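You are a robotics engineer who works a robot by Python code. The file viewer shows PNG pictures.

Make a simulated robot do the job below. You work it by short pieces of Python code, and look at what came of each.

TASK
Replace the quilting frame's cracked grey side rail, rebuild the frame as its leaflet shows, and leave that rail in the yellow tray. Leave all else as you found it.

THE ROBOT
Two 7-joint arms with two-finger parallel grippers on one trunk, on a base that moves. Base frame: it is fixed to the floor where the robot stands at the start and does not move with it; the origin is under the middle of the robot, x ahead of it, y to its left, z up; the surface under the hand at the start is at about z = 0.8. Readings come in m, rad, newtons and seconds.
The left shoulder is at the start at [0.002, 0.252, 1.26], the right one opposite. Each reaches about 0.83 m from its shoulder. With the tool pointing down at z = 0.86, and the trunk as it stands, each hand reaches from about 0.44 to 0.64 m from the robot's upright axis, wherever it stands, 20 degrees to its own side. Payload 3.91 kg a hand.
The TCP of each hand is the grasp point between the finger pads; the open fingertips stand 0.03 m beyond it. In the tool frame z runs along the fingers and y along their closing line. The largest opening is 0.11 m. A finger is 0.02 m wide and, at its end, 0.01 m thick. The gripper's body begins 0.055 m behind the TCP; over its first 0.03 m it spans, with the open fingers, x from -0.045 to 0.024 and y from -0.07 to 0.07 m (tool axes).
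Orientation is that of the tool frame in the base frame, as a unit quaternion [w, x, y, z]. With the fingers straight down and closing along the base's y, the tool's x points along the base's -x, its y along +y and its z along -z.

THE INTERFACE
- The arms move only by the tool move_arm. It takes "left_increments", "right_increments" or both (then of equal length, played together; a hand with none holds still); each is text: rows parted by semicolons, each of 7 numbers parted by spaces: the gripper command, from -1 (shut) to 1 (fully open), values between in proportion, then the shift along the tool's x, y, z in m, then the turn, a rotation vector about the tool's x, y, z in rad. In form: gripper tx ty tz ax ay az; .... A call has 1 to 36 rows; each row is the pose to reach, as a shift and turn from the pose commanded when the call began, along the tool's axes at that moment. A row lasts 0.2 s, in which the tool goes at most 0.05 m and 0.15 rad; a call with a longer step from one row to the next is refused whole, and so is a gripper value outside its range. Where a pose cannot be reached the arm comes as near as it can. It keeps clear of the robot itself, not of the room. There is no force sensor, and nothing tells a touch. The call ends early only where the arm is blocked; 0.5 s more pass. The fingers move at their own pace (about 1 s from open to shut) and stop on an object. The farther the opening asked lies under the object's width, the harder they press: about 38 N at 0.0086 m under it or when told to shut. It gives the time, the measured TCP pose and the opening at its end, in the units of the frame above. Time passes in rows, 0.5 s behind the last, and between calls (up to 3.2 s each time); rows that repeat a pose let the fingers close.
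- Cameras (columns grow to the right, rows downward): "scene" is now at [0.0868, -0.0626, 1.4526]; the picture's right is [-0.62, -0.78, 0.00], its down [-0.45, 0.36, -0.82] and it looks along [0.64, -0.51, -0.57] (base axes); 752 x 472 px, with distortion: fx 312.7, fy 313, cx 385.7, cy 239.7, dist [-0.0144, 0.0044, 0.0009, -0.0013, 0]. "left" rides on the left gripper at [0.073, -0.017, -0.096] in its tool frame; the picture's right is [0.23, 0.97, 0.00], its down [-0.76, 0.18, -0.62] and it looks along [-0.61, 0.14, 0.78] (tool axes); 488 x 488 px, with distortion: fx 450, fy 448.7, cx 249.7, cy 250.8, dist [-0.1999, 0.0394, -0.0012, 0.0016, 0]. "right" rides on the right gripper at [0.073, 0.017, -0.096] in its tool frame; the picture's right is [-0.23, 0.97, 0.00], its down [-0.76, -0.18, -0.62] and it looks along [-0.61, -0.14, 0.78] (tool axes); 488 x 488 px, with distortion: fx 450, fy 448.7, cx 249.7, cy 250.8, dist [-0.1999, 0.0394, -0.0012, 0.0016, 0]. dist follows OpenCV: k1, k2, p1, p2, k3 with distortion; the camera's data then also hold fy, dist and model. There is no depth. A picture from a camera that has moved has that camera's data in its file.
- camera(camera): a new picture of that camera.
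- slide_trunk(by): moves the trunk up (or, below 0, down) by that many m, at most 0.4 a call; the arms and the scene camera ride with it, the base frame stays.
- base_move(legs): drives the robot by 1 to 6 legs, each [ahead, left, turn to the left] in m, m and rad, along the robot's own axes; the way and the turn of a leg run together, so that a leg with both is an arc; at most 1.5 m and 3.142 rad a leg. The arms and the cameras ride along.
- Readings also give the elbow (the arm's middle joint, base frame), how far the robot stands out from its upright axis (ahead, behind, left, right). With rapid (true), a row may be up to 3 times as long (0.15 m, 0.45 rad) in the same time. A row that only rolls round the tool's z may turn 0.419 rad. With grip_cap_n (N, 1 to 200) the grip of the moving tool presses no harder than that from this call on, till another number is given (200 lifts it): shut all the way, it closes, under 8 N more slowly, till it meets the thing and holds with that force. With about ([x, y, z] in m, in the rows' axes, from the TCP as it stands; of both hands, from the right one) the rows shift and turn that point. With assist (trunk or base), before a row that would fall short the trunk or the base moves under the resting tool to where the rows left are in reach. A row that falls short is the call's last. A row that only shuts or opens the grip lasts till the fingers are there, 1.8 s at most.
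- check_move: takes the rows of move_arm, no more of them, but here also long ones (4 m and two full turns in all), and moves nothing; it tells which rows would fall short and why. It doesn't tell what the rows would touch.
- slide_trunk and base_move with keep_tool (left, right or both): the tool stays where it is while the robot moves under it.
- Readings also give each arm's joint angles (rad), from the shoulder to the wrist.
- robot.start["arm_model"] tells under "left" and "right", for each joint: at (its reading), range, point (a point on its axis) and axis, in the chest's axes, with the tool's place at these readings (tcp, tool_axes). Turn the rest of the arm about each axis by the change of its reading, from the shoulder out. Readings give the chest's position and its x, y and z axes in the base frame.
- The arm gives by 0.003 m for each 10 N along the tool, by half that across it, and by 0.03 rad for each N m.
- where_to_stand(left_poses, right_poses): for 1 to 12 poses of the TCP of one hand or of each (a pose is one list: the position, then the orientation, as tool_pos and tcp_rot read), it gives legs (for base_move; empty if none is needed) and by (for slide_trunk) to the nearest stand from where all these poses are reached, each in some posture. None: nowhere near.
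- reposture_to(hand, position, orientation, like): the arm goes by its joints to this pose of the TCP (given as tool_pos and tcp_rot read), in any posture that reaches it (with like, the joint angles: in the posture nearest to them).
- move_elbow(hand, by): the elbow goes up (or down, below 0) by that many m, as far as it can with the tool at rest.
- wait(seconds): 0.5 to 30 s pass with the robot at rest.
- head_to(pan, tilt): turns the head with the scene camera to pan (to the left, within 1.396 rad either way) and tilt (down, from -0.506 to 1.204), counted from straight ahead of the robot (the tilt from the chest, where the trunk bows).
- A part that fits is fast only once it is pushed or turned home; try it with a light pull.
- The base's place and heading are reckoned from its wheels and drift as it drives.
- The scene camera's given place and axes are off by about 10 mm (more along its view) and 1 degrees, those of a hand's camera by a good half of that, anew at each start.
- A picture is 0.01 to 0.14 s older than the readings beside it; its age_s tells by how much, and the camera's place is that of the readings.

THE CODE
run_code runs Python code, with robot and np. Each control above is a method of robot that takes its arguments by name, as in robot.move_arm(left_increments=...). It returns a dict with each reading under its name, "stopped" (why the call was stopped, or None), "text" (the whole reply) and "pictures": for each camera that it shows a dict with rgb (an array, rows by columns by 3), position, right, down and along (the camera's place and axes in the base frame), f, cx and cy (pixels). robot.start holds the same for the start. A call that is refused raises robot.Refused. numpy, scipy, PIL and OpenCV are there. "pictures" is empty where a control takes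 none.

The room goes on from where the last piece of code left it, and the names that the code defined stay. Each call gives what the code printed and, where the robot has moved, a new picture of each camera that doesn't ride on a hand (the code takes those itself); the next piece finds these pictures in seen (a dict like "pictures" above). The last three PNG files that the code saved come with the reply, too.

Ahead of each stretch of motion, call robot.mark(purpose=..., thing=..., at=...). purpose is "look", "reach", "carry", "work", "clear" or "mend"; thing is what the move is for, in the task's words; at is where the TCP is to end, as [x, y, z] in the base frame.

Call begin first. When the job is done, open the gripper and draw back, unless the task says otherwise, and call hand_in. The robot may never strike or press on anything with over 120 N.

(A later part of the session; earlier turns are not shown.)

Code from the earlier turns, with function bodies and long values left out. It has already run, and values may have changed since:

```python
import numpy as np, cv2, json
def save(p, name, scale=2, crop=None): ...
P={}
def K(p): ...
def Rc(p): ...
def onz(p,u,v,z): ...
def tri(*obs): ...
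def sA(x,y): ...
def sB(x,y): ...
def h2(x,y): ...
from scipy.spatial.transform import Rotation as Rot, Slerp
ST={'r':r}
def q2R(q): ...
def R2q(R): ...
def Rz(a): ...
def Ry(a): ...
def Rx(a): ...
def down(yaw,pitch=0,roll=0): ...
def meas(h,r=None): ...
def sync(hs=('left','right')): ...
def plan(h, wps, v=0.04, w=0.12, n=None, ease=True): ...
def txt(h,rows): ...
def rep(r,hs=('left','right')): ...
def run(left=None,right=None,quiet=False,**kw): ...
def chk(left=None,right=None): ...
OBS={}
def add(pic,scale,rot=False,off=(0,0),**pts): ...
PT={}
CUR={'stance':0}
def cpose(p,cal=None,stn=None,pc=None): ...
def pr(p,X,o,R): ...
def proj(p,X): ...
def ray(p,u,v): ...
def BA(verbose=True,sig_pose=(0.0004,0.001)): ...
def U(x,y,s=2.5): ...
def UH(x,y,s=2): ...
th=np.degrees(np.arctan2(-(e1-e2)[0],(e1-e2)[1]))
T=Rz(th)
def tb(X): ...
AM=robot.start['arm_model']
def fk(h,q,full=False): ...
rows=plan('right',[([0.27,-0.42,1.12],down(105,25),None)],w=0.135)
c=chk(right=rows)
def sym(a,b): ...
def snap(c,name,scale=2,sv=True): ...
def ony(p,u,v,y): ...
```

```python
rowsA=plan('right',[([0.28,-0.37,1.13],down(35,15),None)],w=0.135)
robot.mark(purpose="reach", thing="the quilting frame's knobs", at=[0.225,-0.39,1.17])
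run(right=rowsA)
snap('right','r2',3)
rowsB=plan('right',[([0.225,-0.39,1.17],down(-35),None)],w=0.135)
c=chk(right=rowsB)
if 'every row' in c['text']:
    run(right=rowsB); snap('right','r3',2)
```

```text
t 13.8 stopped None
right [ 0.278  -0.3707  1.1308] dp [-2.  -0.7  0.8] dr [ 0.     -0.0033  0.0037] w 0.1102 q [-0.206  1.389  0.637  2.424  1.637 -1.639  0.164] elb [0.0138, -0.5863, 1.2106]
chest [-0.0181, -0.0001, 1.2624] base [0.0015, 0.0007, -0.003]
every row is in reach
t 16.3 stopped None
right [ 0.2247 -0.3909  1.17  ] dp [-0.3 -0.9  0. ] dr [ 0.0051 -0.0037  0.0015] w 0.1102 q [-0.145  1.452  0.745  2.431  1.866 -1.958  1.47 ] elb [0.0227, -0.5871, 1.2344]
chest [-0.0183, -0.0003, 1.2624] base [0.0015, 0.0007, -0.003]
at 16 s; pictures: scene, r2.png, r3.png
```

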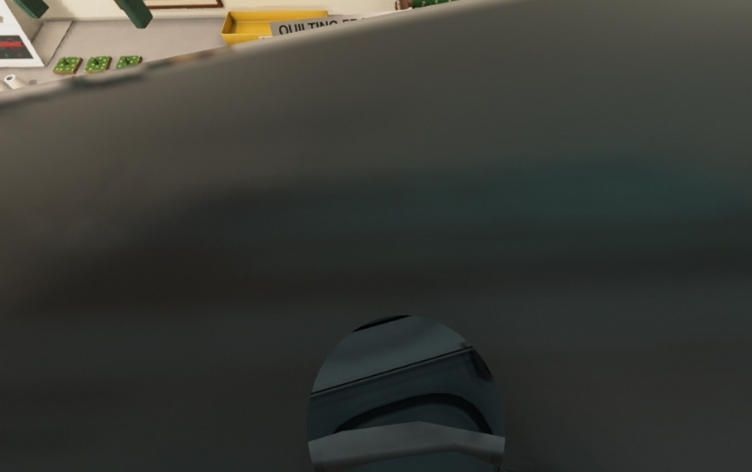

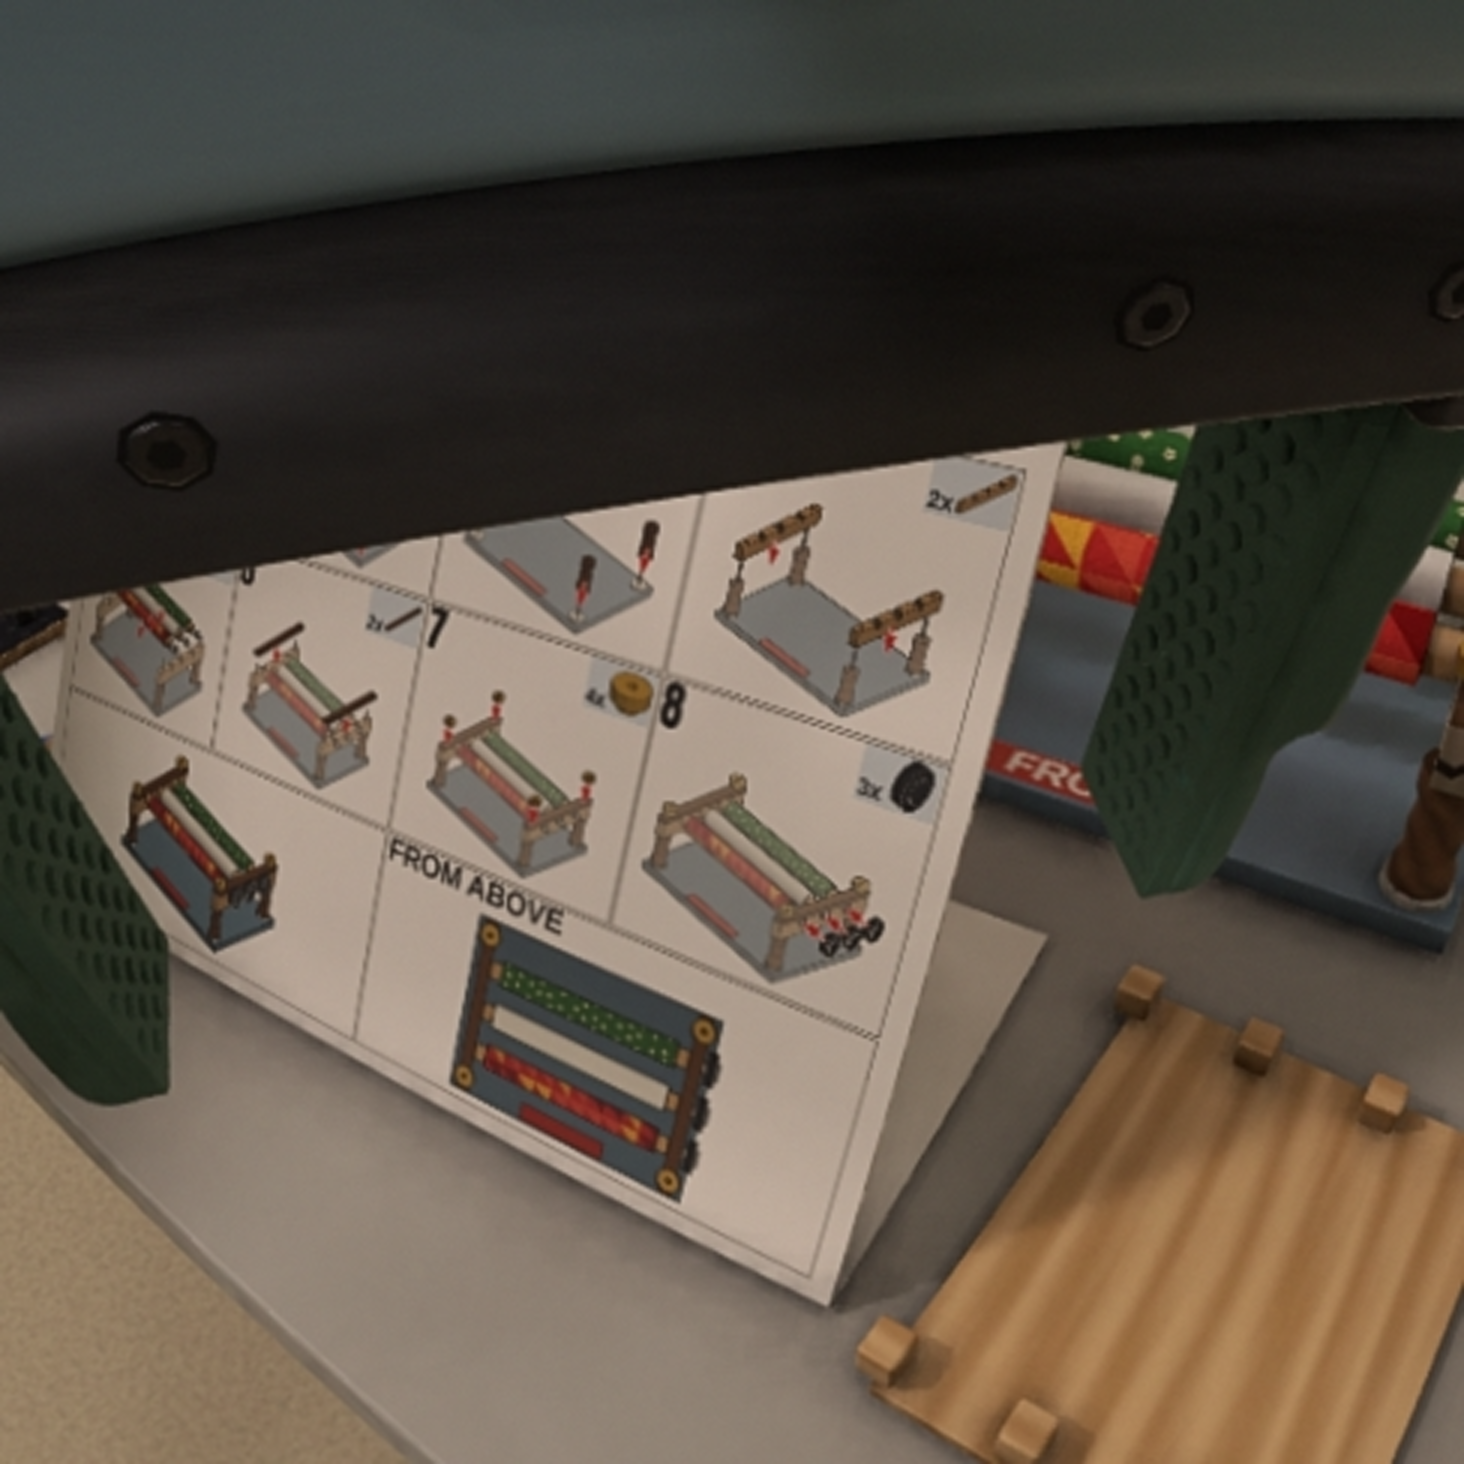

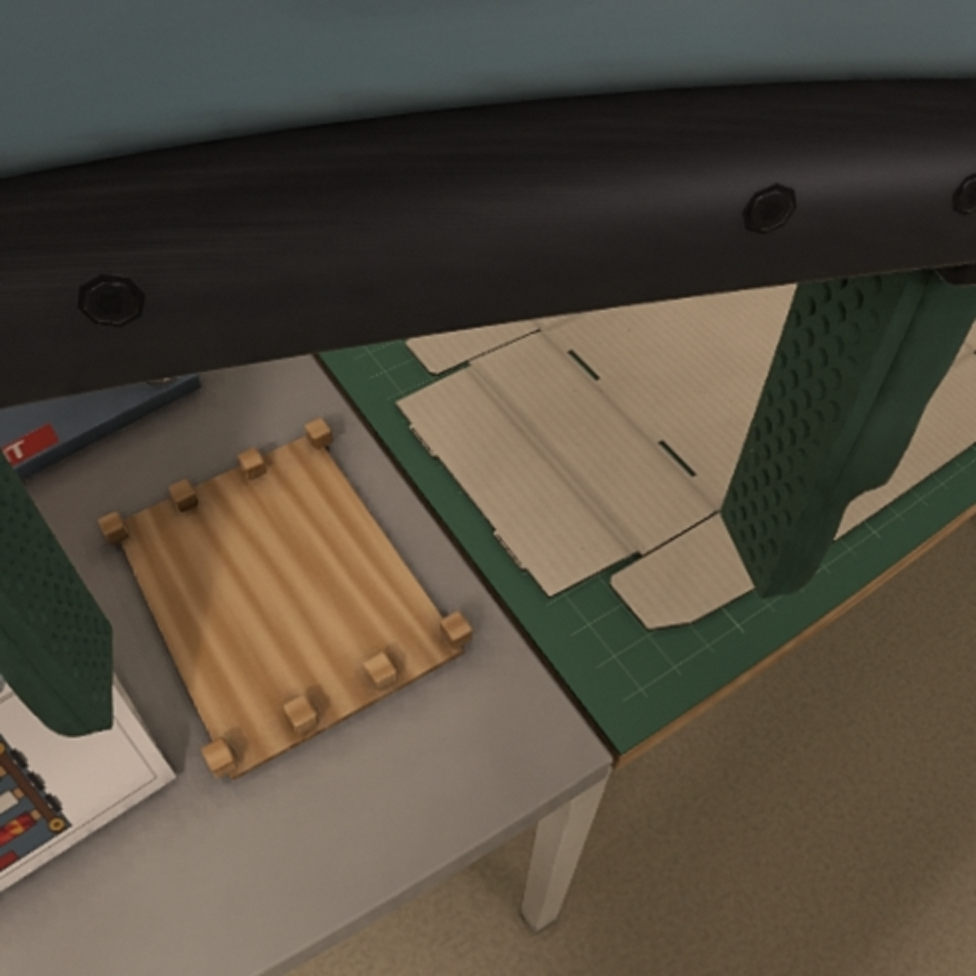

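```python
add('r2',3,True,pN1=(885,1340),pN2=(1028,1424),pF1=(1141,986),pF2=(1260,1038),pF3=(1387,1096),lfBR=(831,1305))
add('r3',2,True,pN1=(217,754),pN2=(299,710),pN3=(379,667),pN4=(457,627),pF1=(111,525),pF2=(182,492),pF3=(251,461),pF4=(319,430),lfBR=(174,776))
BA()
print('leg foot',tb(onz('r3',*UH(538,931),0)),tb(onz('r3',*UH(521,911),0)),'corner',tb(onz('r3',*UH(611,764),0.8)))
print('base corner',tb(onz('r3',*UH(201,385),0.8)),tb(onz('r2',*UH(1441,952,3),0.8)),tb(onz('r2',*UH(985,800,3),0.8)),'stand',tb(onz('r2',*UH(1047,935,3),0.803)))
for uv in [(65,915),(20,900),(160,790),(110,1074),(173,1064),(200,1075),(170,715),(145,490)]:
    X=[ony('r1',*UH(*uv,2.5),y) for y in (-0.1,-0.14,-0.17)]
    print(uv,[x.round(3) for x in X],[round(x[0]*np.cos(.61)-x[1]*np.sin(.61),3) for x in X])
save(np.rot90(P['r2']['rgb'],2)[140:340,130:350],'a.png',7)
```

```text
scene [-2.9  4.8  3.2  9.9 -8.2 26.3] +- [1.7 2.9 2.6 2.7 2.5 2.3]
left [-1.8  2.8  1.7  0.8  9.9 -5.7] +- [1.8 2.4 3.1 3.4 3.3 2.7]
right [-4.1  4.9 -8.5 -3.7 -4.3  1.3] +- [1.8 2.4 2.3 4.1 4.1 3.4]
{}
l1 rms 0.22 [ 0.  -0.   0.1  0.2 -0.3  0.3] []
l2 rms 0.20 [ 0.  -0.  -0.  -0.   0.2 -0. ] []
left rms 0.33 [-0.  -0.  -0.  -0.1  0.1 -0. ] []
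r2 rms 0.30 [-0.3  0.1 -0.1  0.4  0.9  0.3] []
r3 rms 0.40 [-0.2  0.1 -0.1  0.3  0.8  0.2] []
right rms 0.58 [ 0.5 -0.3  0.3 -0.7 -1.4 -0.3] [('pN2', [0.1, 2.1])]
s1 rms 0.28 [ 0.  -0.1 -0.   0.2 -0.1 -0.6] []
s2 rms 0.44 [ 0.1  0.1 -0.  -0.1 -0.1  0.7] [('b3', [-1.8, -0.4])]
scene rms 0.38 [-0.1  0.   0.   0.2  0.1 -0.2] [('d3', [0.4, 1.6])]
leg foot [ 0.4079 -0.4702  0.    ] [ 0.443  -0.4662  0.    ] corner [ 0.3644 -0.4335  0.8   ]
base corner [ 0.7608 -0.3526  0.8   ] [ 0.7594 -0.3516  0.8   ] [ 0.7385 -0.1399  0.8   ] stand [ 0.6736 -0.205   0.803 ]
(65, 915) [array([-0.074, -0.1  ,  0.779]), array([-0.041, -0.14 ,  0.816]), array([-0.016, -0.17 ,  0.844])] [np.float64(-0.003), np.float64(0.047), np.float64(0.084)]
(20, 900) [array([-0.099, -0.1  ,  0.79 ]), array([-0.064, -0.14 ,  0.826]), array([-0.037, -0.17 ,  0.853])] [np.float64(-0.024), np.float64(0.028), np.float64(0.067)]
(160, 790) [array([ 0.014, -0.1  ,  0.866]), array([ 0.039, -0.14 ,  0.895]), array([ 0.057, -0.17 ,  0.917])] [np.float64(0.068), np.float64(0.112), np.float64(0.144)]
(110, 1074) [array([-0.095, -0.1  ,  0.64 ]), array([-0.06, -0.14,  0.69]), array([-0.034, -0.17 ,  0.728])] [np.float64(-0.021), np.float64(0.031), np.float64(0.07)]
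(173, 1064) [array([-0.047, -0.1  ,  0.653]), array([-0.016, -0.14 ,  0.702]), array([ 0.007, -0.17 ,  0.739])] [np.float64(0.019), np.float64(0.067), np.float64(0.103)]
(200, 1075) [array([-0.031, -0.1  ,  0.644]), array([-0.002, -0.14 ,  0.694]), array([ 0.02 , -0.17 ,  0.731])] [np.float64(0.032), np.float64(0.078), np.float64(0.114)]
(170, 715) [array([ 0.033, -0.1  ,  0.91 ]), array([ 0.056, -0.14 ,  0.936]), array([ 0.073, -0.17 ,  0.955])] [np.float64(0.084), np.float64(0.126), np.float64(0.157)]
(145, 490) [array([ 0.053, -0.1  ,  1.027]), array([ 0.074, -0.14 ,  1.041]), array([ 0.09 , -0.17 ,  1.052])] [np.float64(0.101), np.float64(0.141), np.float64(0.171)]
at 16 s; pictures: a.png
```

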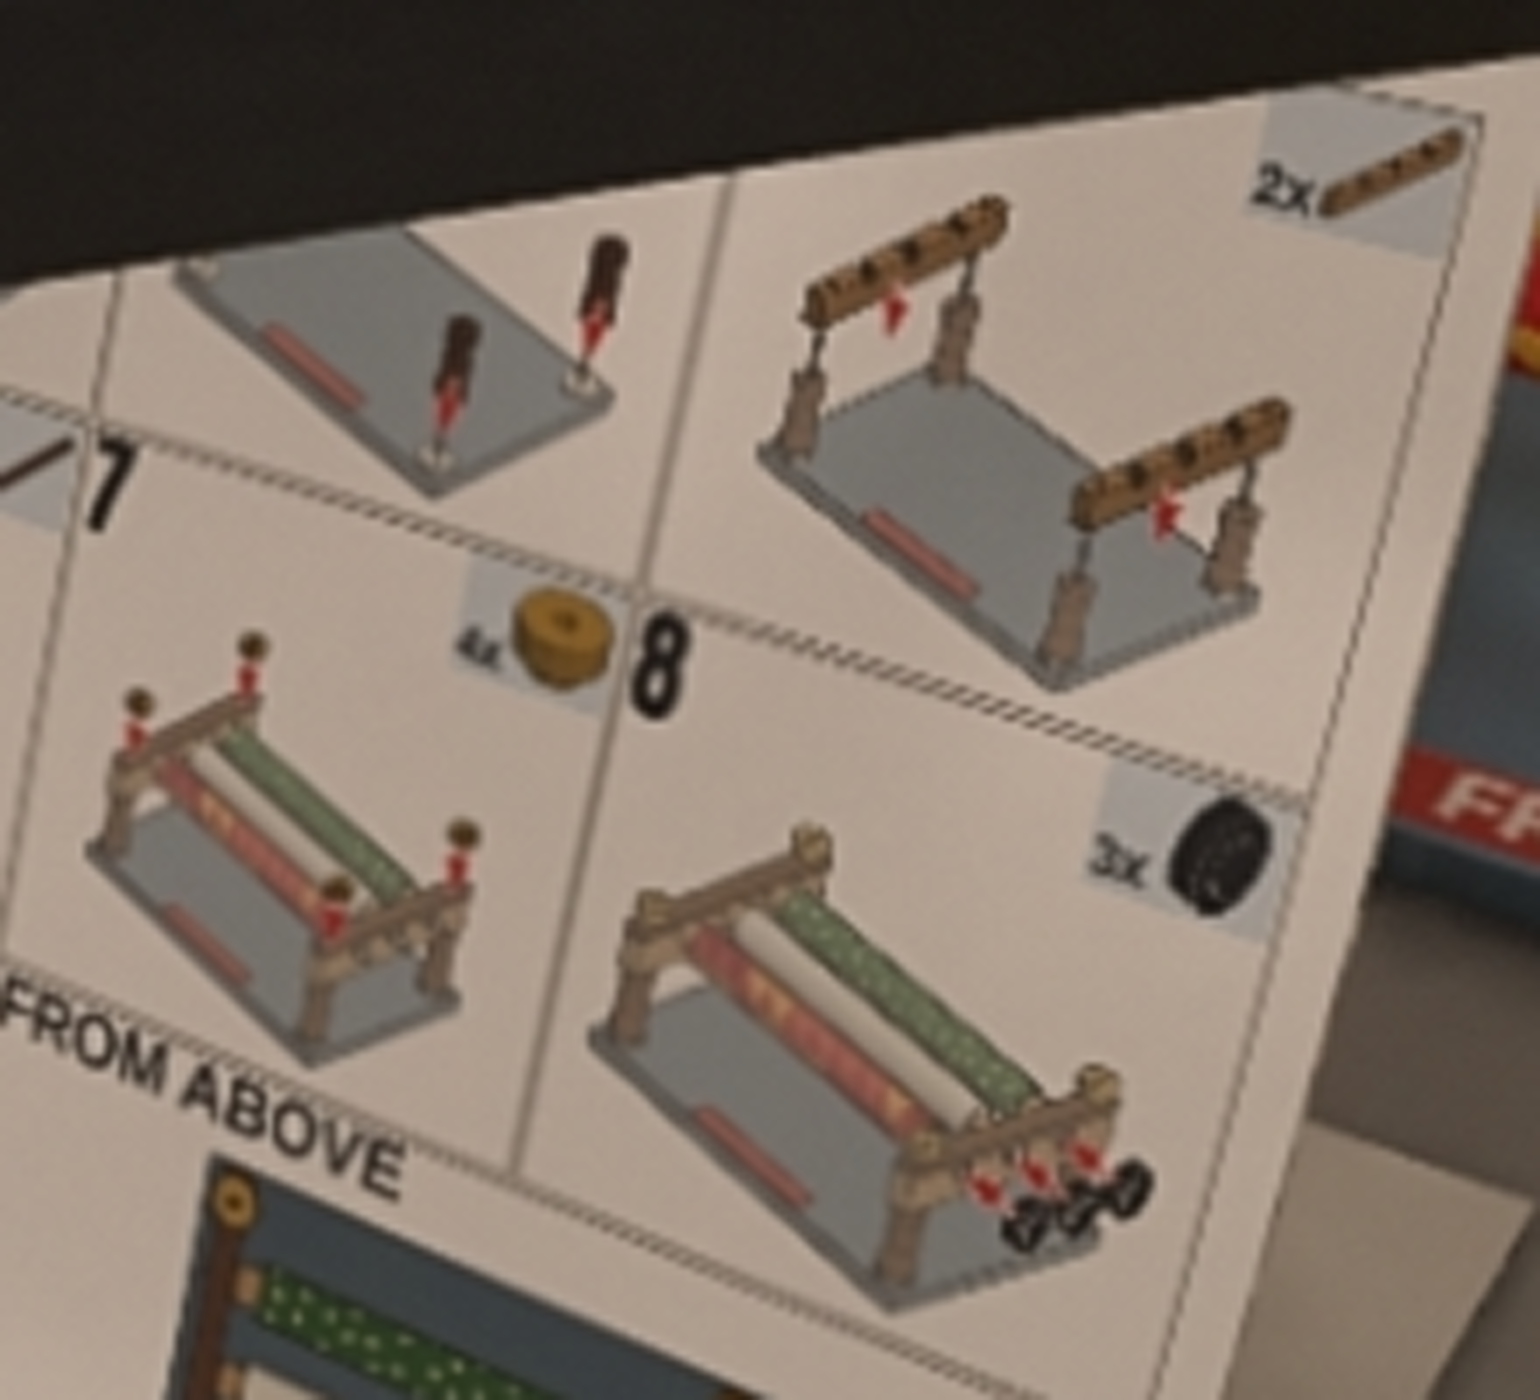

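```python
def leg_to(xy,hd):
    x,y,h=ST['r']['robot x, y, heading'];d=Rot.from_rotvec([0,0,-h]).apply([xy[0]-x,xy[1]-y,0])[:2];t=hd-h
    V=np.eye(2) if abs(t)<1e-4 else np.array([[np.sin(t)/t,-(1-np.cos(t))/t],[(1-np.cos(t))/t,np.sin(t)/t]])
    a=np.linalg.solve(V,d);return [float(a[0]),float(a[1]),float(t)]
tgt=T@np.array([0.245,0.05,0]);hd=np.radians(th+35)
lg=leg_to(tgt,hd);print(tgt,hd,lg)
robot.mark(purpose="reach", thing="the quilting frame", at=(T@np.array([0.653,-0.14,1.17])).tolist())
ST['r']=robot.head_to(pan=-0.85,tilt=0.62)
r=robot.base_move(legs=[lg]);ST['r']=r;print(r['text'])
CUR['stance']=1;sync()
snap('right','r4',3);snap('scene','s4',2.5);snap('left','l4',2);
```

```text
[ 0.2494 -0.0186  0.    ] 0.3349184470193062 [0.24240466581783995, -0.06030968650965191, 0.3379184470193062]
t: 20.1
left_tool_pos: [0.6245, 0.3302, 1.2198]
left_tcp_rot: [-0.001, 0.043, 0.999, 0.0]
left_width: 0.1097
left_joint angles: [1.934, 0.644, -1.463, 1.58, -1.372, 1.819, -2.601]
left_elbow: [0.3676, 0.4819, 1.3286]
right_tool_pos: [0.5932, -0.3094, 1.1702]
right_tcp_rot: [0.001, 0.129, 0.992, 0.003]
right_width: 0.1102
right_joint angles: [-0.145, 1.452, 0.745, 2.433, 1.866, -1.958, 1.47]
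right_elbow: [0.4674, -0.56, 1.2338]
trunk travel left (down, up): [-0.513, 0.001]
robot x, y, heading: [0.2505, -0.0128, 0.346]
stands out: [0.521, 0.28, 0.499, 0.656]
chest position: [0.2338, -0.0233, 1.2618]
chest axes: [[0.9333, 0.3373, -0.1235], [-0.3399, 0.9404, -0.0001], [0.1161, 0.0421, 0.9923]]
head pan, tilt: [-0.85, 0.618]
at 20 s; pictures: scene, r4.png, s4.png, l4.png
```

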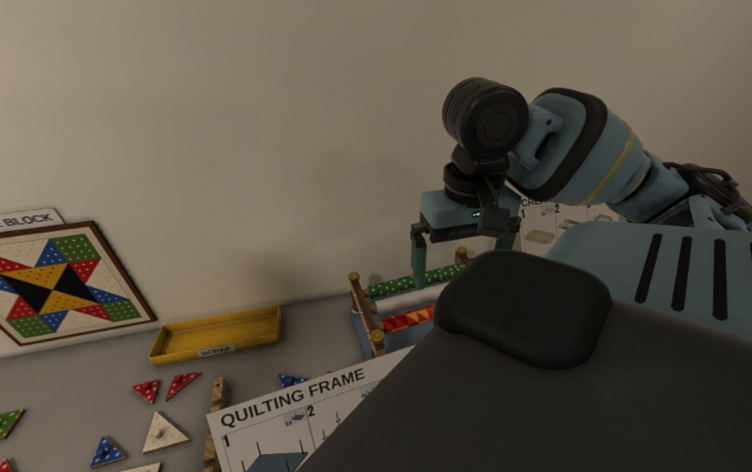

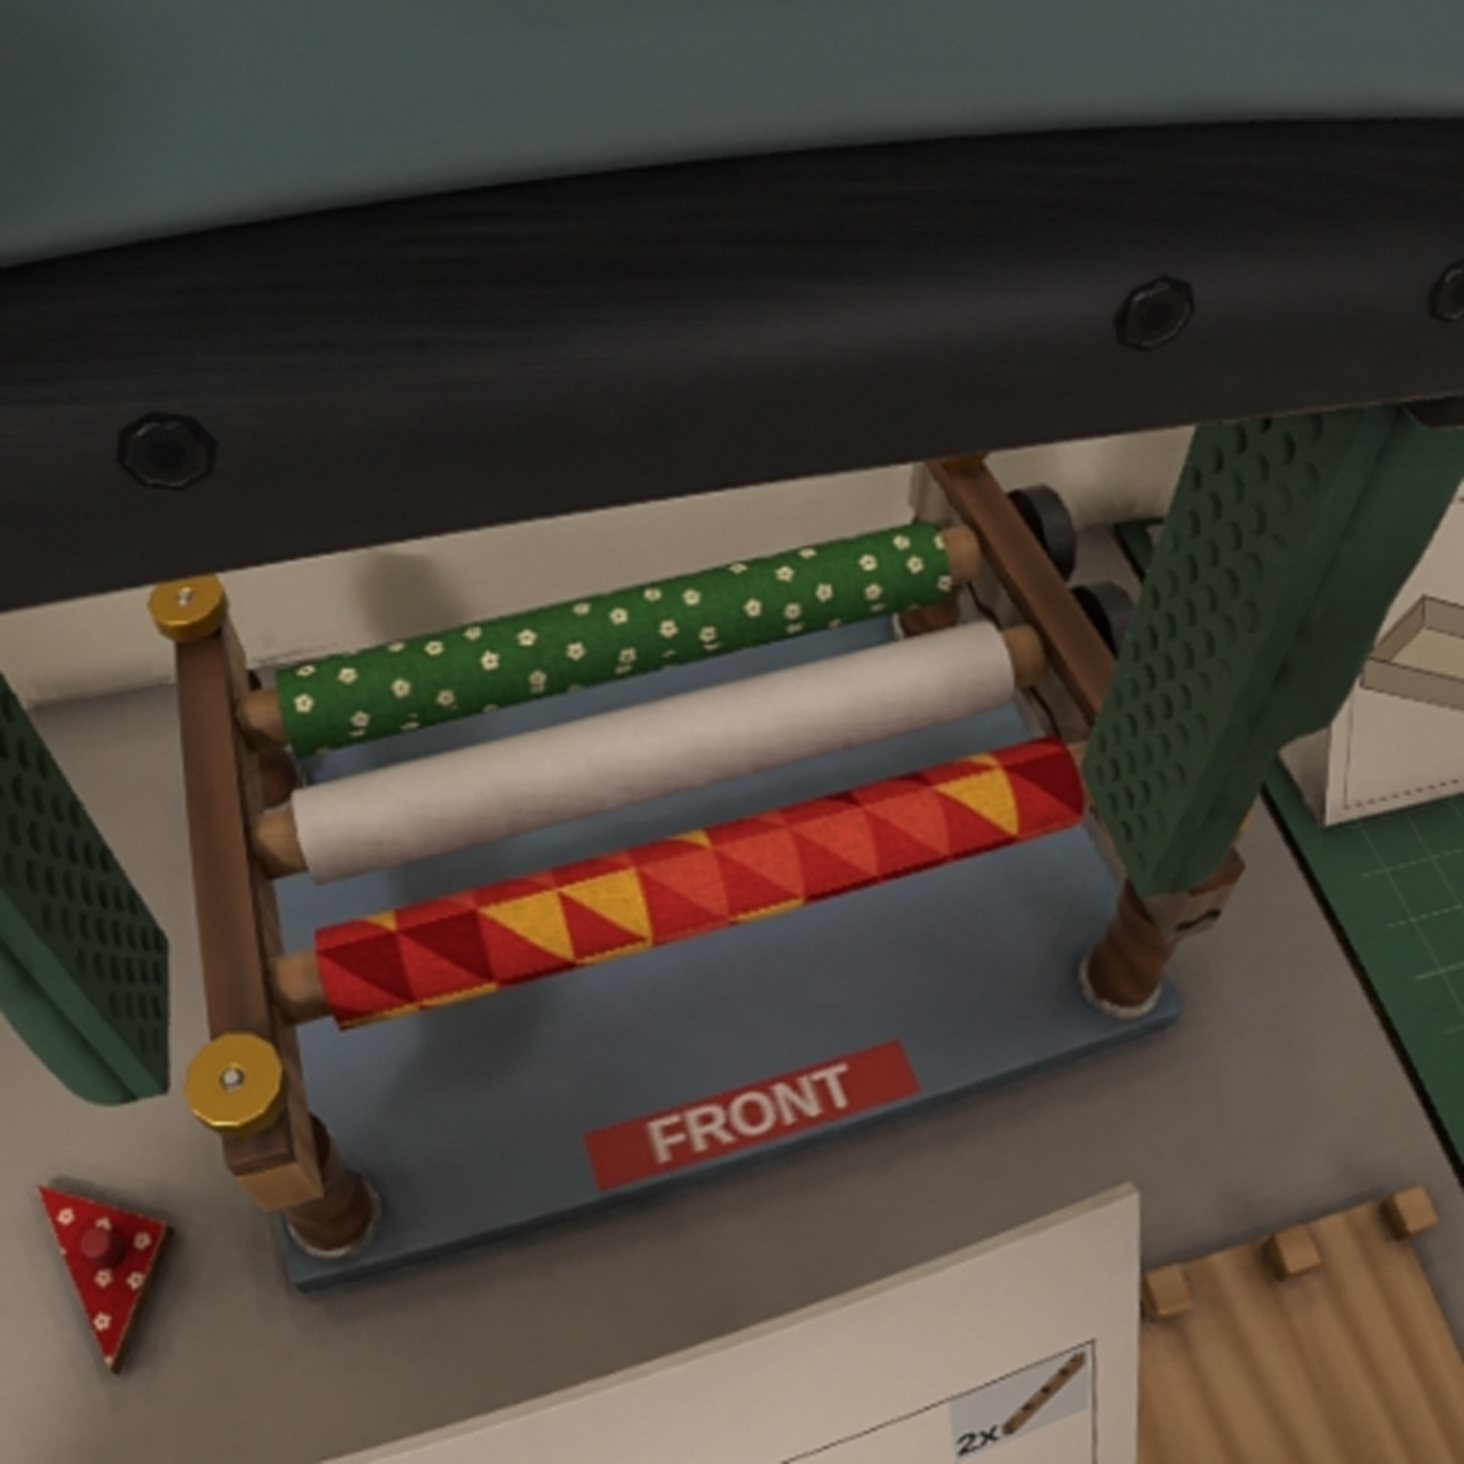

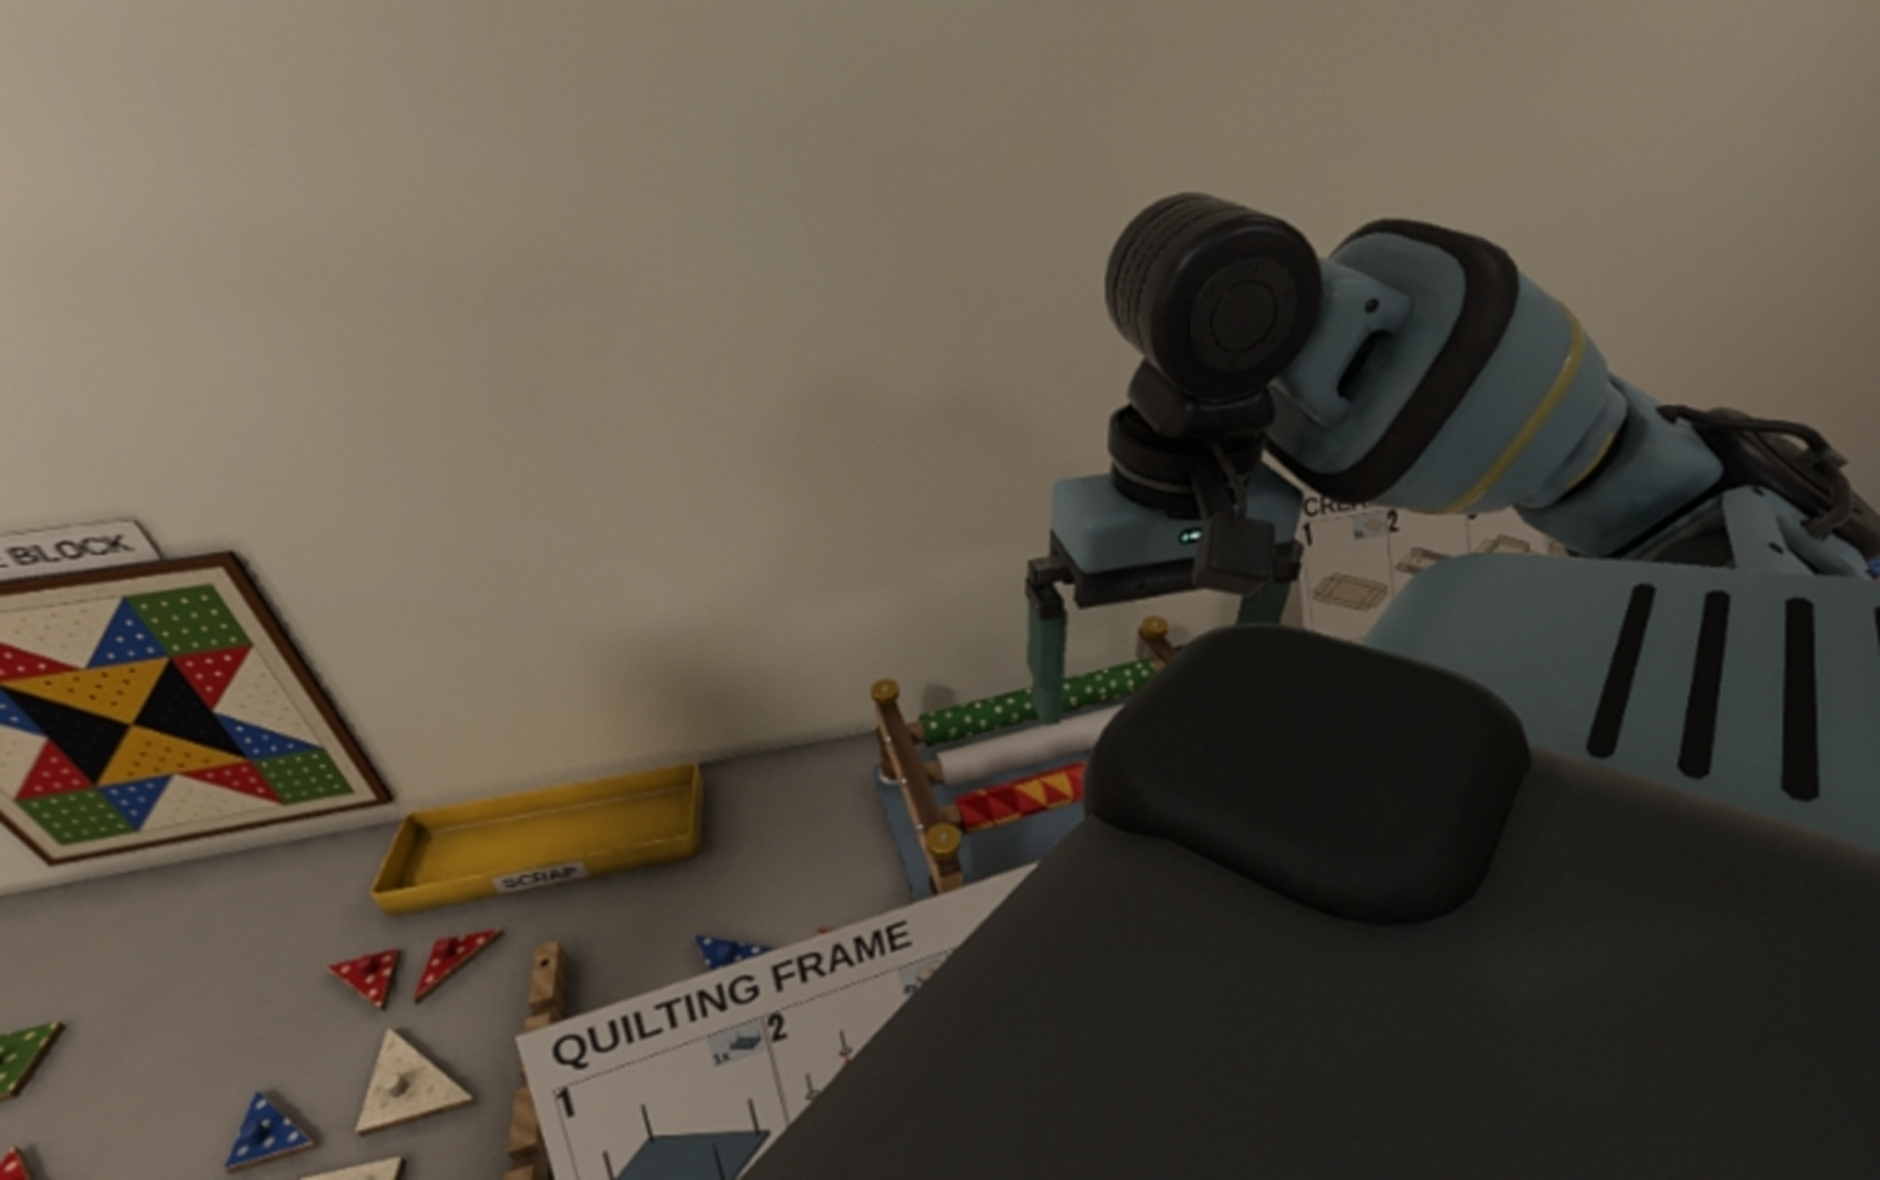

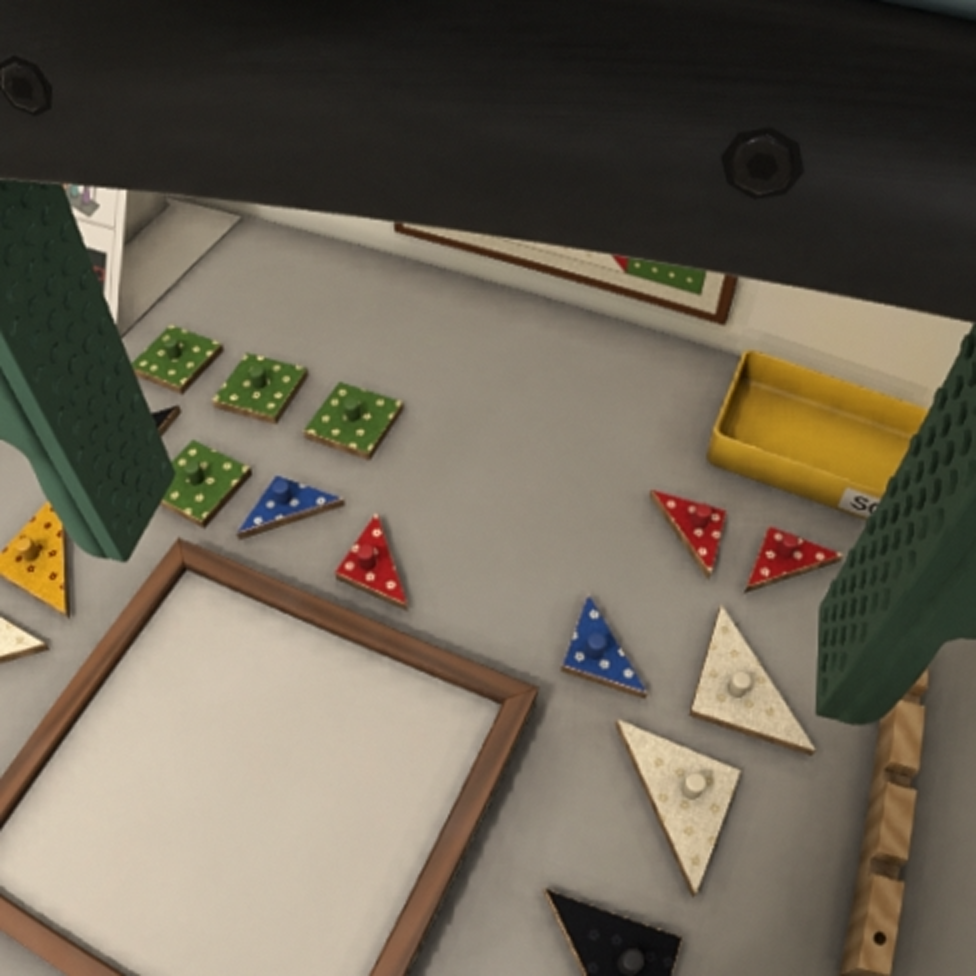

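```python
add('r4',3,True,kFL=(184,598),kNL=(232,1078),pF2=(1168,1287),pF3=(1293,1248),pF4=(1413,1207),lfTR=(1139,1191),bNL=(302,1291),bNR=(1177,1022),lab1=(583,1135),lab2=(598,1189),lab3=(919,1089),lab4=(899,1041),
   t1=(40,1187),t2=(168,1225),t3=(112,1372),ccBL=(1325,825))
add('r2',3,True,bNR=(1441,952),lab1=(997,741))
add('r3',2,True,bNR=(201,385),lab3=(59,442),lab4=(51,425))
add('s4',2.5,kFL=(885,689),kNL=(942,838),kFR=(1154,625),lfTL=(516,1038),hF=(544,962),r1=(503,931),r2=(416,997),c1=(390,1029),c2=(472,1098),c3=(357,1130),trFL=(372,891),trBL=(411,815),trBR=(698,764),trFR=(696,850),t1=(819,930),bb1=(259,1091),bb2=(314,1139),bb3=(226,1166))
add('l4',2,True,r1=(843,556),r2=(748,586),c1=(722,606),c2=(815,749),c3=(692,710),d1=(618,720),d2=(741,769),d3=(695,892),k3=(547,890),k2=(683,937),f1=(537,688),hN=(880,938),trFL=(713,430),trBL=(747,351),bb1=(590,596),bb2=(647,692),bb3=(563,667))
add('l2',2,True,bb1=(264,433),bb2=(326,491),bb3=(250,491))
add('s2',2.5,ccBL=(1371,621))
BA()
for n in ['kFL','kNL','kFR','kNR','bNL','bNR','lab1','lab2','lab3','lab4','t1','lfTL','lfTR','lfBR','pN1','pN4','pF1','pF4','hN','hF','trFL','trFR','trBL','trBR','ccBL']: print(n,tb(PT[n]),(BA.sd[n]*1000).round(1))
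save(np.rot90(P['r4']['rgb'],2)[130:350,280:440],'a.png',7)
save(np.rot90(P['r4']['rgb'],2)[180:440,20:150],'b.png',6)
```

```text
scene [ -1.8   6.    1.2  12.9 -10.6  26.1] +- [1.3 2.6 2.3 2.1 2.2 1.9]
left [-3.   2.8  1.1 -0.7 13.9 -4.1] +- [1.5 2.2 2.8 2.7 2.7 2.1]
right [-4.4  5.9 -9.  -3.3 -3.4  0.3] +- [1.3 2.1 2.2 3.5 2.8 2.6]
{0: array([ 0.0005, -0.0007,  0.0076])}
l1 rms 0.31 [ 0.   0.   0.   0.  -0.1  0.2] []
l2 rms 0.28 [-0.1 -0.   0.1  0.   0.2  0. ] []
l4 rms 0.21 [ 0.1  0.  -0.1  0.3 -0.1 -0. ] []
left rms 0.35 [ 0.  -0.  -0.  -0.1 -0.1  0.1] []
r2 rms 1.72 [-0.3  0.1 -0.1  0.2  0.8  0.6] [('lab1', [6.7, -1.3])]
r3 rms 0.37 [-0.2  0.1 -0.1  0.3  0.6  0.1] []
r4 rms 0.19 [-0.  -0.  -0.1 -0.   0.2 -0.2] []
right rms 0.57 [ 0.5 -0.3  0.3 -0.7 -1.4 -0.4] [('pN2', [0.1, 2.0])]
s1 rms 0.28 [ 0.  -0.1  0.1 -0.  -0.3 -0.4] []
s2 rms 0.44 [ 0.2  0.1 -0.1 -0.  -0.2  0.5] [('b3', [-1.9, -0.5])]
s4 rms 1.04 [-0.1  0.  -0.1 -0.3  0.3  0.6] [('trFR', [-3.0, -4.8])]
scene rms 0.41 [-0.1  0.   0.1  0.6 -0.2 -0.7] []
kFL [ 0.9366 -0.0074  0.9374] [3.9 1.6 4.2]
kNL [ 0.747  -0.0251  0.9382] [2.2 1.2 4. ]
kFR [ 0.9667 -0.3071  0.9356] [7.8 6.6 6.8]
kNR [ 0.7693 -0.3209  0.9413] [13.5 12.6 12.4]
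Traceback (most recent call last):
  File "code17", line 11, in <module>
    for n in ['kFL','kNL','kFR','kNR','bNL','bNR','lab1','lab2','lab3','lab4','t1','lfTL','lfTR','lfBR','pN1','pN4','pF1','pF4','hN','hF','trFL','trFR','trBL','trBR','ccBL']: print(n,tb(PT[n]),(BA.sd[n]*1000).round(1))
                                                                                                                                                                                          ~~^^^
KeyError: 'bNL'
at 20 s; pictures: none, as the robot has not moved
```

```python
del OBS['lab1']['r2'];del OBS['trFR']['s4']
BA()
def show(*ns):
    for n in ns:
        if n in PT: print(n,'base',PT[n],'tb',tb(PT[n]),(BA.sd.get(n,np.zeros(3))*1000).round(1))
show('kFL','kNL','kFR','kNR','bNR','lab3','lab4','t1','lfTL','lfTR','lfBR','pN1','pN4','pF1','pF4','hN','hF','trFL','trBL','ccBL')
save(np.rot90(P['r4']['rgb'],2)[130:350,280:440],'a.png',6)
save(np.rot90(P['r4']['rgb'],2)[180:440,20:150],'b.png',5)
```

```text
scene [-1.8  5.8  1.3 12.6 -9.8 26.5] +- [1.3 2.6 2.3 2.1 2.2 1.9]
left [-3.1  2.6  1.  -1.5 13.2 -4.7] +- [1.5 2.2 2.8 2.7 2.7 2.1]
right [-4.2  5.7 -9.2 -3.5 -4.5  0.5] +- [1.3 2.1 2.2 3.5 2.8 2.6]
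{0: array([ 0.0008, -0.0005,  0.0074])}
l1 rms 0.31 [ 0.   0.   0.   0.1 -0.1  0.1] []
l2 rms 0.27 [-0.1 -0.   0.1 -0.1  0.2  0.1] []
l4 rms 0.22 [ 0.2  0.  -0.1  0.3 -0.1 -0. ] []
left rms 0.35 [-0.  -0.  -0.  -0.1 -0.1  0.1] []
r2 rms 0.32 [-0.3  0.1 -0.1  0.3  0.8  0.4] []
r3 rms 0.36 [-0.1  0.1 -0.1  0.3  0.5  0.1] []
r4 rms 0.13 [-0.1 -0.  -0.  -0.   0.2  0.1] []
right rms 0.58 [ 0.5 -0.3  0.3 -0.7 -1.3 -0.4] [('pN2', [0.1, 2.1])]
s1 rms 0.27 [ 0.  -0.1  0.1  0.  -0.2 -0.5] []
s2 rms 0.44 [ 0.2  0.1 -0.1 -0.  -0.2  0.6] [('b3', [-1.8, -0.5])]
s4 rms 0.39 [-0.1 -0.  -0.1 -0.2  0.3  0.4] []
scene rms 0.41 [-0.1  0.   0.1  0.5 -0.2 -0.5] []
kFL base [ 0.8982 -0.2625  0.9382] tb [ 0.9357 -0.0079  0.9382] [3.9 1.6 4.2]
kNL base [ 0.7114 -0.2279  0.9389] tb [ 0.7466 -0.0255  0.9389] [2.3 1.2 4. ]
kFR base [ 0.8452 -0.5585  0.9365] tb [ 0.9654 -0.3071  0.9365] [7.8 6.6 6.8]
kNR base [ 0.6522 -0.5183  0.9419] tb [ 0.7687 -0.321   0.9419] [13.5 12.6 12.3]
bNR base [ 0.6334 -0.5393  0.8066] tb [ 0.7564 -0.3463  0.8066] [1.7 1.7 3.4]
lab3 base [ 0.6576 -0.4322  0.8174] tb [ 0.7505 -0.2366  0.8174] [1.6 1.5 3.6]
lab4 base [ 0.6777 -0.4365  0.8166] tb [ 0.771  -0.2354  0.8166] [1.7 1.6 3.6]
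t1 base [ 0.7721 -0.1287  0.8104] tb [0.778  0.0866 0.8104] [2.8 1.5 4.8]
lfTL base [0.6172 0.0448 1.0685] tb [0.5816 0.2113 1.0685] [1.6 1.2 3.3]
lfTR base [ 0.5518 -0.3686  1.0686] tb [ 0.6314 -0.2043  1.0686] [1.3 1.5 3.3]
lfBR base [ 0.4055 -0.3466  0.8068] tb [ 0.4845 -0.223   0.8068] [1.4 1.1 2.9]
pN1 base [ 0.3909 -0.3694  0.8217] tb [ 0.4768 -0.2489  0.8217] [1.4 1.2 2.8]
pN4 base [ 0.3515 -0.5142  0.8211] tb [ 0.4783 -0.399   0.8211] [2.1 2.2 4.5]
pF1 base [ 0.5698 -0.4187  0.8138] tb [ 0.6623 -0.2476  0.8138] [5.1 1.3 6.1]
pF4 base [ 0.5252 -0.5628  0.819 ] tb [ 0.6586 -0.3984  0.819 ] [1.6 1.7 3.2]
hN base [0.6569 0.1218 0.834 ] tb [0.5989 0.2962 0.834 ] [1.5 1.3 3.4]
hF base [0.8425 0.0847 0.8348] tb [0.7875 0.3111 0.8348] [2.8 1.6 4.3]
trFL base [0.9957 0.216  0.8365] tb [0.8991 0.4792 0.8365] [2.8 1.8 4. ]
trBL base [1.0836 0.1876 0.8362] tb [0.9915 0.4757 0.8362] [3.8 2.  4.6]
ccBL base [ 0.6706 -0.6541  0.8126] tb [ 0.8235 -0.4466  0.8126] [2.6 4.3 5.5]
at 20 s; pictures: a.png, b.png
```

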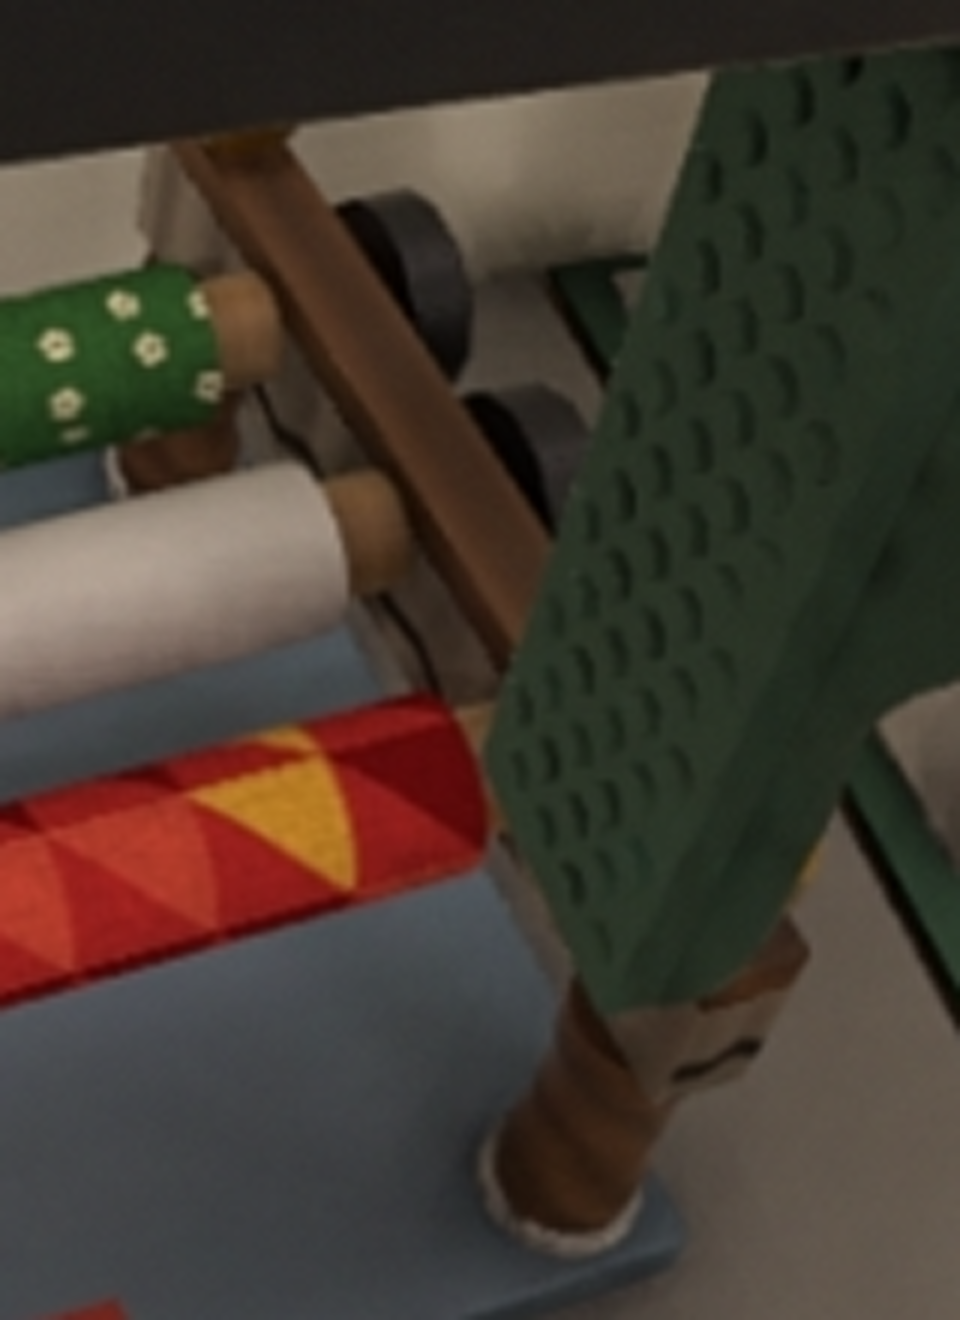

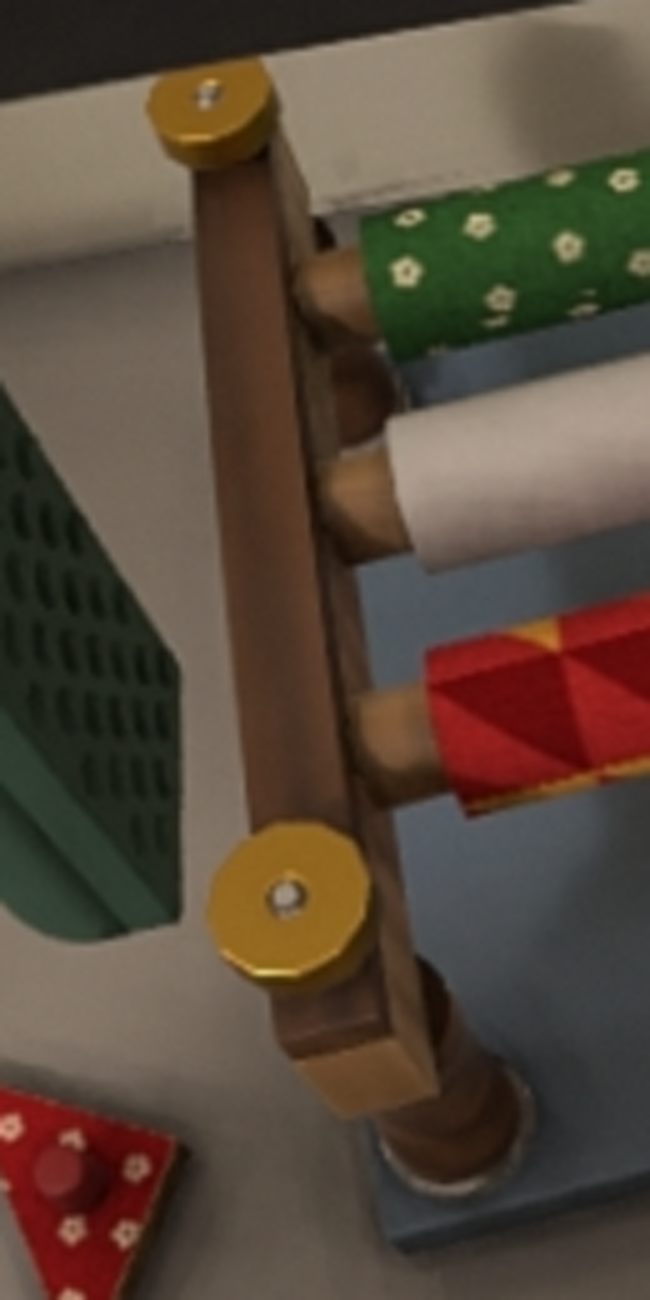

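```python
def ikpath(h,rows):
    r=ST['r'];q=np.array(r[h+'_joint angles'],float);cp=np.array(r['chest position']);cR=np.array(r['chest axes']).T
    lim=np.array(AM[h]['range']);out=[]
    for p,R,g in rows:
        pt=cR.T@(p-cp);Rt=cR.T@R
        for it in range(40):
            t,Rr,pts,ax=fk(h,q,True);u,s,vt=np.linalg.svd(Rr);Rr=u@vt
            e=np.r_[pt-t,0.3*Rot.from_matrix(Rt@Rr.T).as_rotvec()]
            if np.linalg.norm(e)<2e-4: break
            J=np.r_[np.cross(ax,t-pts).T,0.3*ax.T];dq=J.T@np.linalg.solve(J@J.T+2e-4*np.eye(6),e)
            q=np.clip(q+dq*min(1,0.2/np.abs(dq).max()),lim[:,0],lim[:,1])
        out.append((q.copy(),(cR@pts.T).T+cp,np.linalg.norm(e)))
    return out
def drect(X,o,e1,e2):
    X=np.atleast_2d(X)-o;a=np.clip(X@e1/(e1@e1),0,1);b=np.clip(X@e2/(e2@e2),0,1);return np.linalg.norm(X-a[:,None]*e1-b[:,None]*e2,axis=1)
def leaf_d(X):
    o=PT['lfTL'];d1=drect(X,o,PT['lfTR']-o,PT['lfBL']-o)-0.003
    o2=PT['ccBL'];d2=drect(X,o2,T@np.array([0,-0.38,0]),T@np.array([0.13,0,0.25]))
    return np.minimum(d1,d2)
def handpts(h,g):
    w=(g+1)/2*0.11;s=1 if h=='right' else -1;S=[]
    for y in(-1,1):
        for z in(0.022,0,-0.025,-0.045): S.append([0,y*(w/2+0.008),z,0.012])
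    for x in(-0.035,0.014):
        for y in np.linspace(-0.058,0.058,5):
            for z in(-0.066,-0.095): S.append([x,y,z,0.012])
    S+=[[0.082,s*0.018,-0.107,0.028],[0.06,s*0.014,-0.135,0.02],[0,0,-0.13,0.048],[0,0,-0.19,0.062]]
    return np.array(S)
def clear(h,rows,held=None,v=True):
    ik=ikpath(h,rows);out=[]
    for (p,R,g),(q,pts,e) in zip(rows,ik):
        S=handpts(h,g);X=p+S[:,:3]@R.T;dh=(leaf_d(X)-S[:,3]).min();dw=(1.013-(X@T)[:,0]-S[:,3]).min()
        f=np.linspace(0,1,9)[:,None];fa=pts[3]+f*(pts[5]-pts[3]);ua=pts[1]+f*(pts[3]-pts[1])
        da=min((leaf_d(fa)-0.068).min(),(leaf_d(ua)-0.07).min())
        do=(leaf_d(p+held[:,:3]@R.T)-held[:,3]).min() if held is not None else 9
        out.append([dh,da,do,dw,e])
    out=np.array(out)
    if v: print('clear hand %.3f@%d arm %.3f@%d held %.3f@%d wall %.3f ikerr %.4f n=%d'%(out[:,0].min(),out[:,0].argmin(),out[:,1].min(),out[:,1].argmin(),out[:,2].min(),out[:,2].argmin(),out[:,3].min(),out[:,4].max(),len(rows)),'q',ik[-1][0].round(2),'elb',tb(ik[-1][1][3]).round(3))
    return out
def B(u,v,z): return T@np.array([u,v,z])
def gw(w): return w/0.055-1
FY=th+5.3
rows=plan('right',[(B(0.755,-0.27,1.14),down(FY),gw(0.085))])
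clear('right',rows);chk(right=rows)
robot.mark(purpose="reach", thing="near right brass knob", at=B(0.774,-0.322,0.954).tolist())
run(right=rows);snap('right','r5',3)
rows=plan('right',[(B(0.774,-0.322,1.02),down(FY),gw(0.06))])
clear('right',rows)
run(right=rows);snap('right','r6',3);
```

```text
clear hand 0.070@0 arm 0.156@0 held 9.000@0 wall 0.196 ikerr 0.0050 n=6 q [-0.75  1.24  1.28  2.04  1.55 -2.    0.7 ] elb [ 0.538 -0.448  1.201]
every row is in reach
t 22.1 stopped None
right [ 0.6533 -0.4668  1.1397] dp [ 0.4271 -1.3089 -0.3   ] dr [ 0.     -0.     -0.0069] w 0.0854 q [-0.719  1.237  1.25   2.042  1.539 -2.012  0.703] elb [0.3968, -0.5774, 1.1987]
chest [0.2329, -0.0245, 1.2629] base [0.2507, -0.0128, 0.346]
clear hand 0.105@4 arm 0.143@4 held 9.000@0 wall 0.177 ikerr 0.0000 n=5 q [-0.81  1.1   1.04  1.91  1.33 -1.72  0.46] elb [ 0.499 -0.458  1.171]
t 23.8 stopped None
right [ 0.6592 -0.5207  1.0209] dp [2.2137 0.0005 0.9   ] dr [ 0.0004  0.004  -0.0028] w 0.0597 q [-0.841  1.108  1.079  1.918  1.349 -1.71   0.466] elb [0.3555, -0.5754, 1.1747]
chest [0.2368, -0.0232, 1.2611] base [0.2507, -0.0128, 0.346]
at 24 s; pictures: scene, r5.png, r6.png
```

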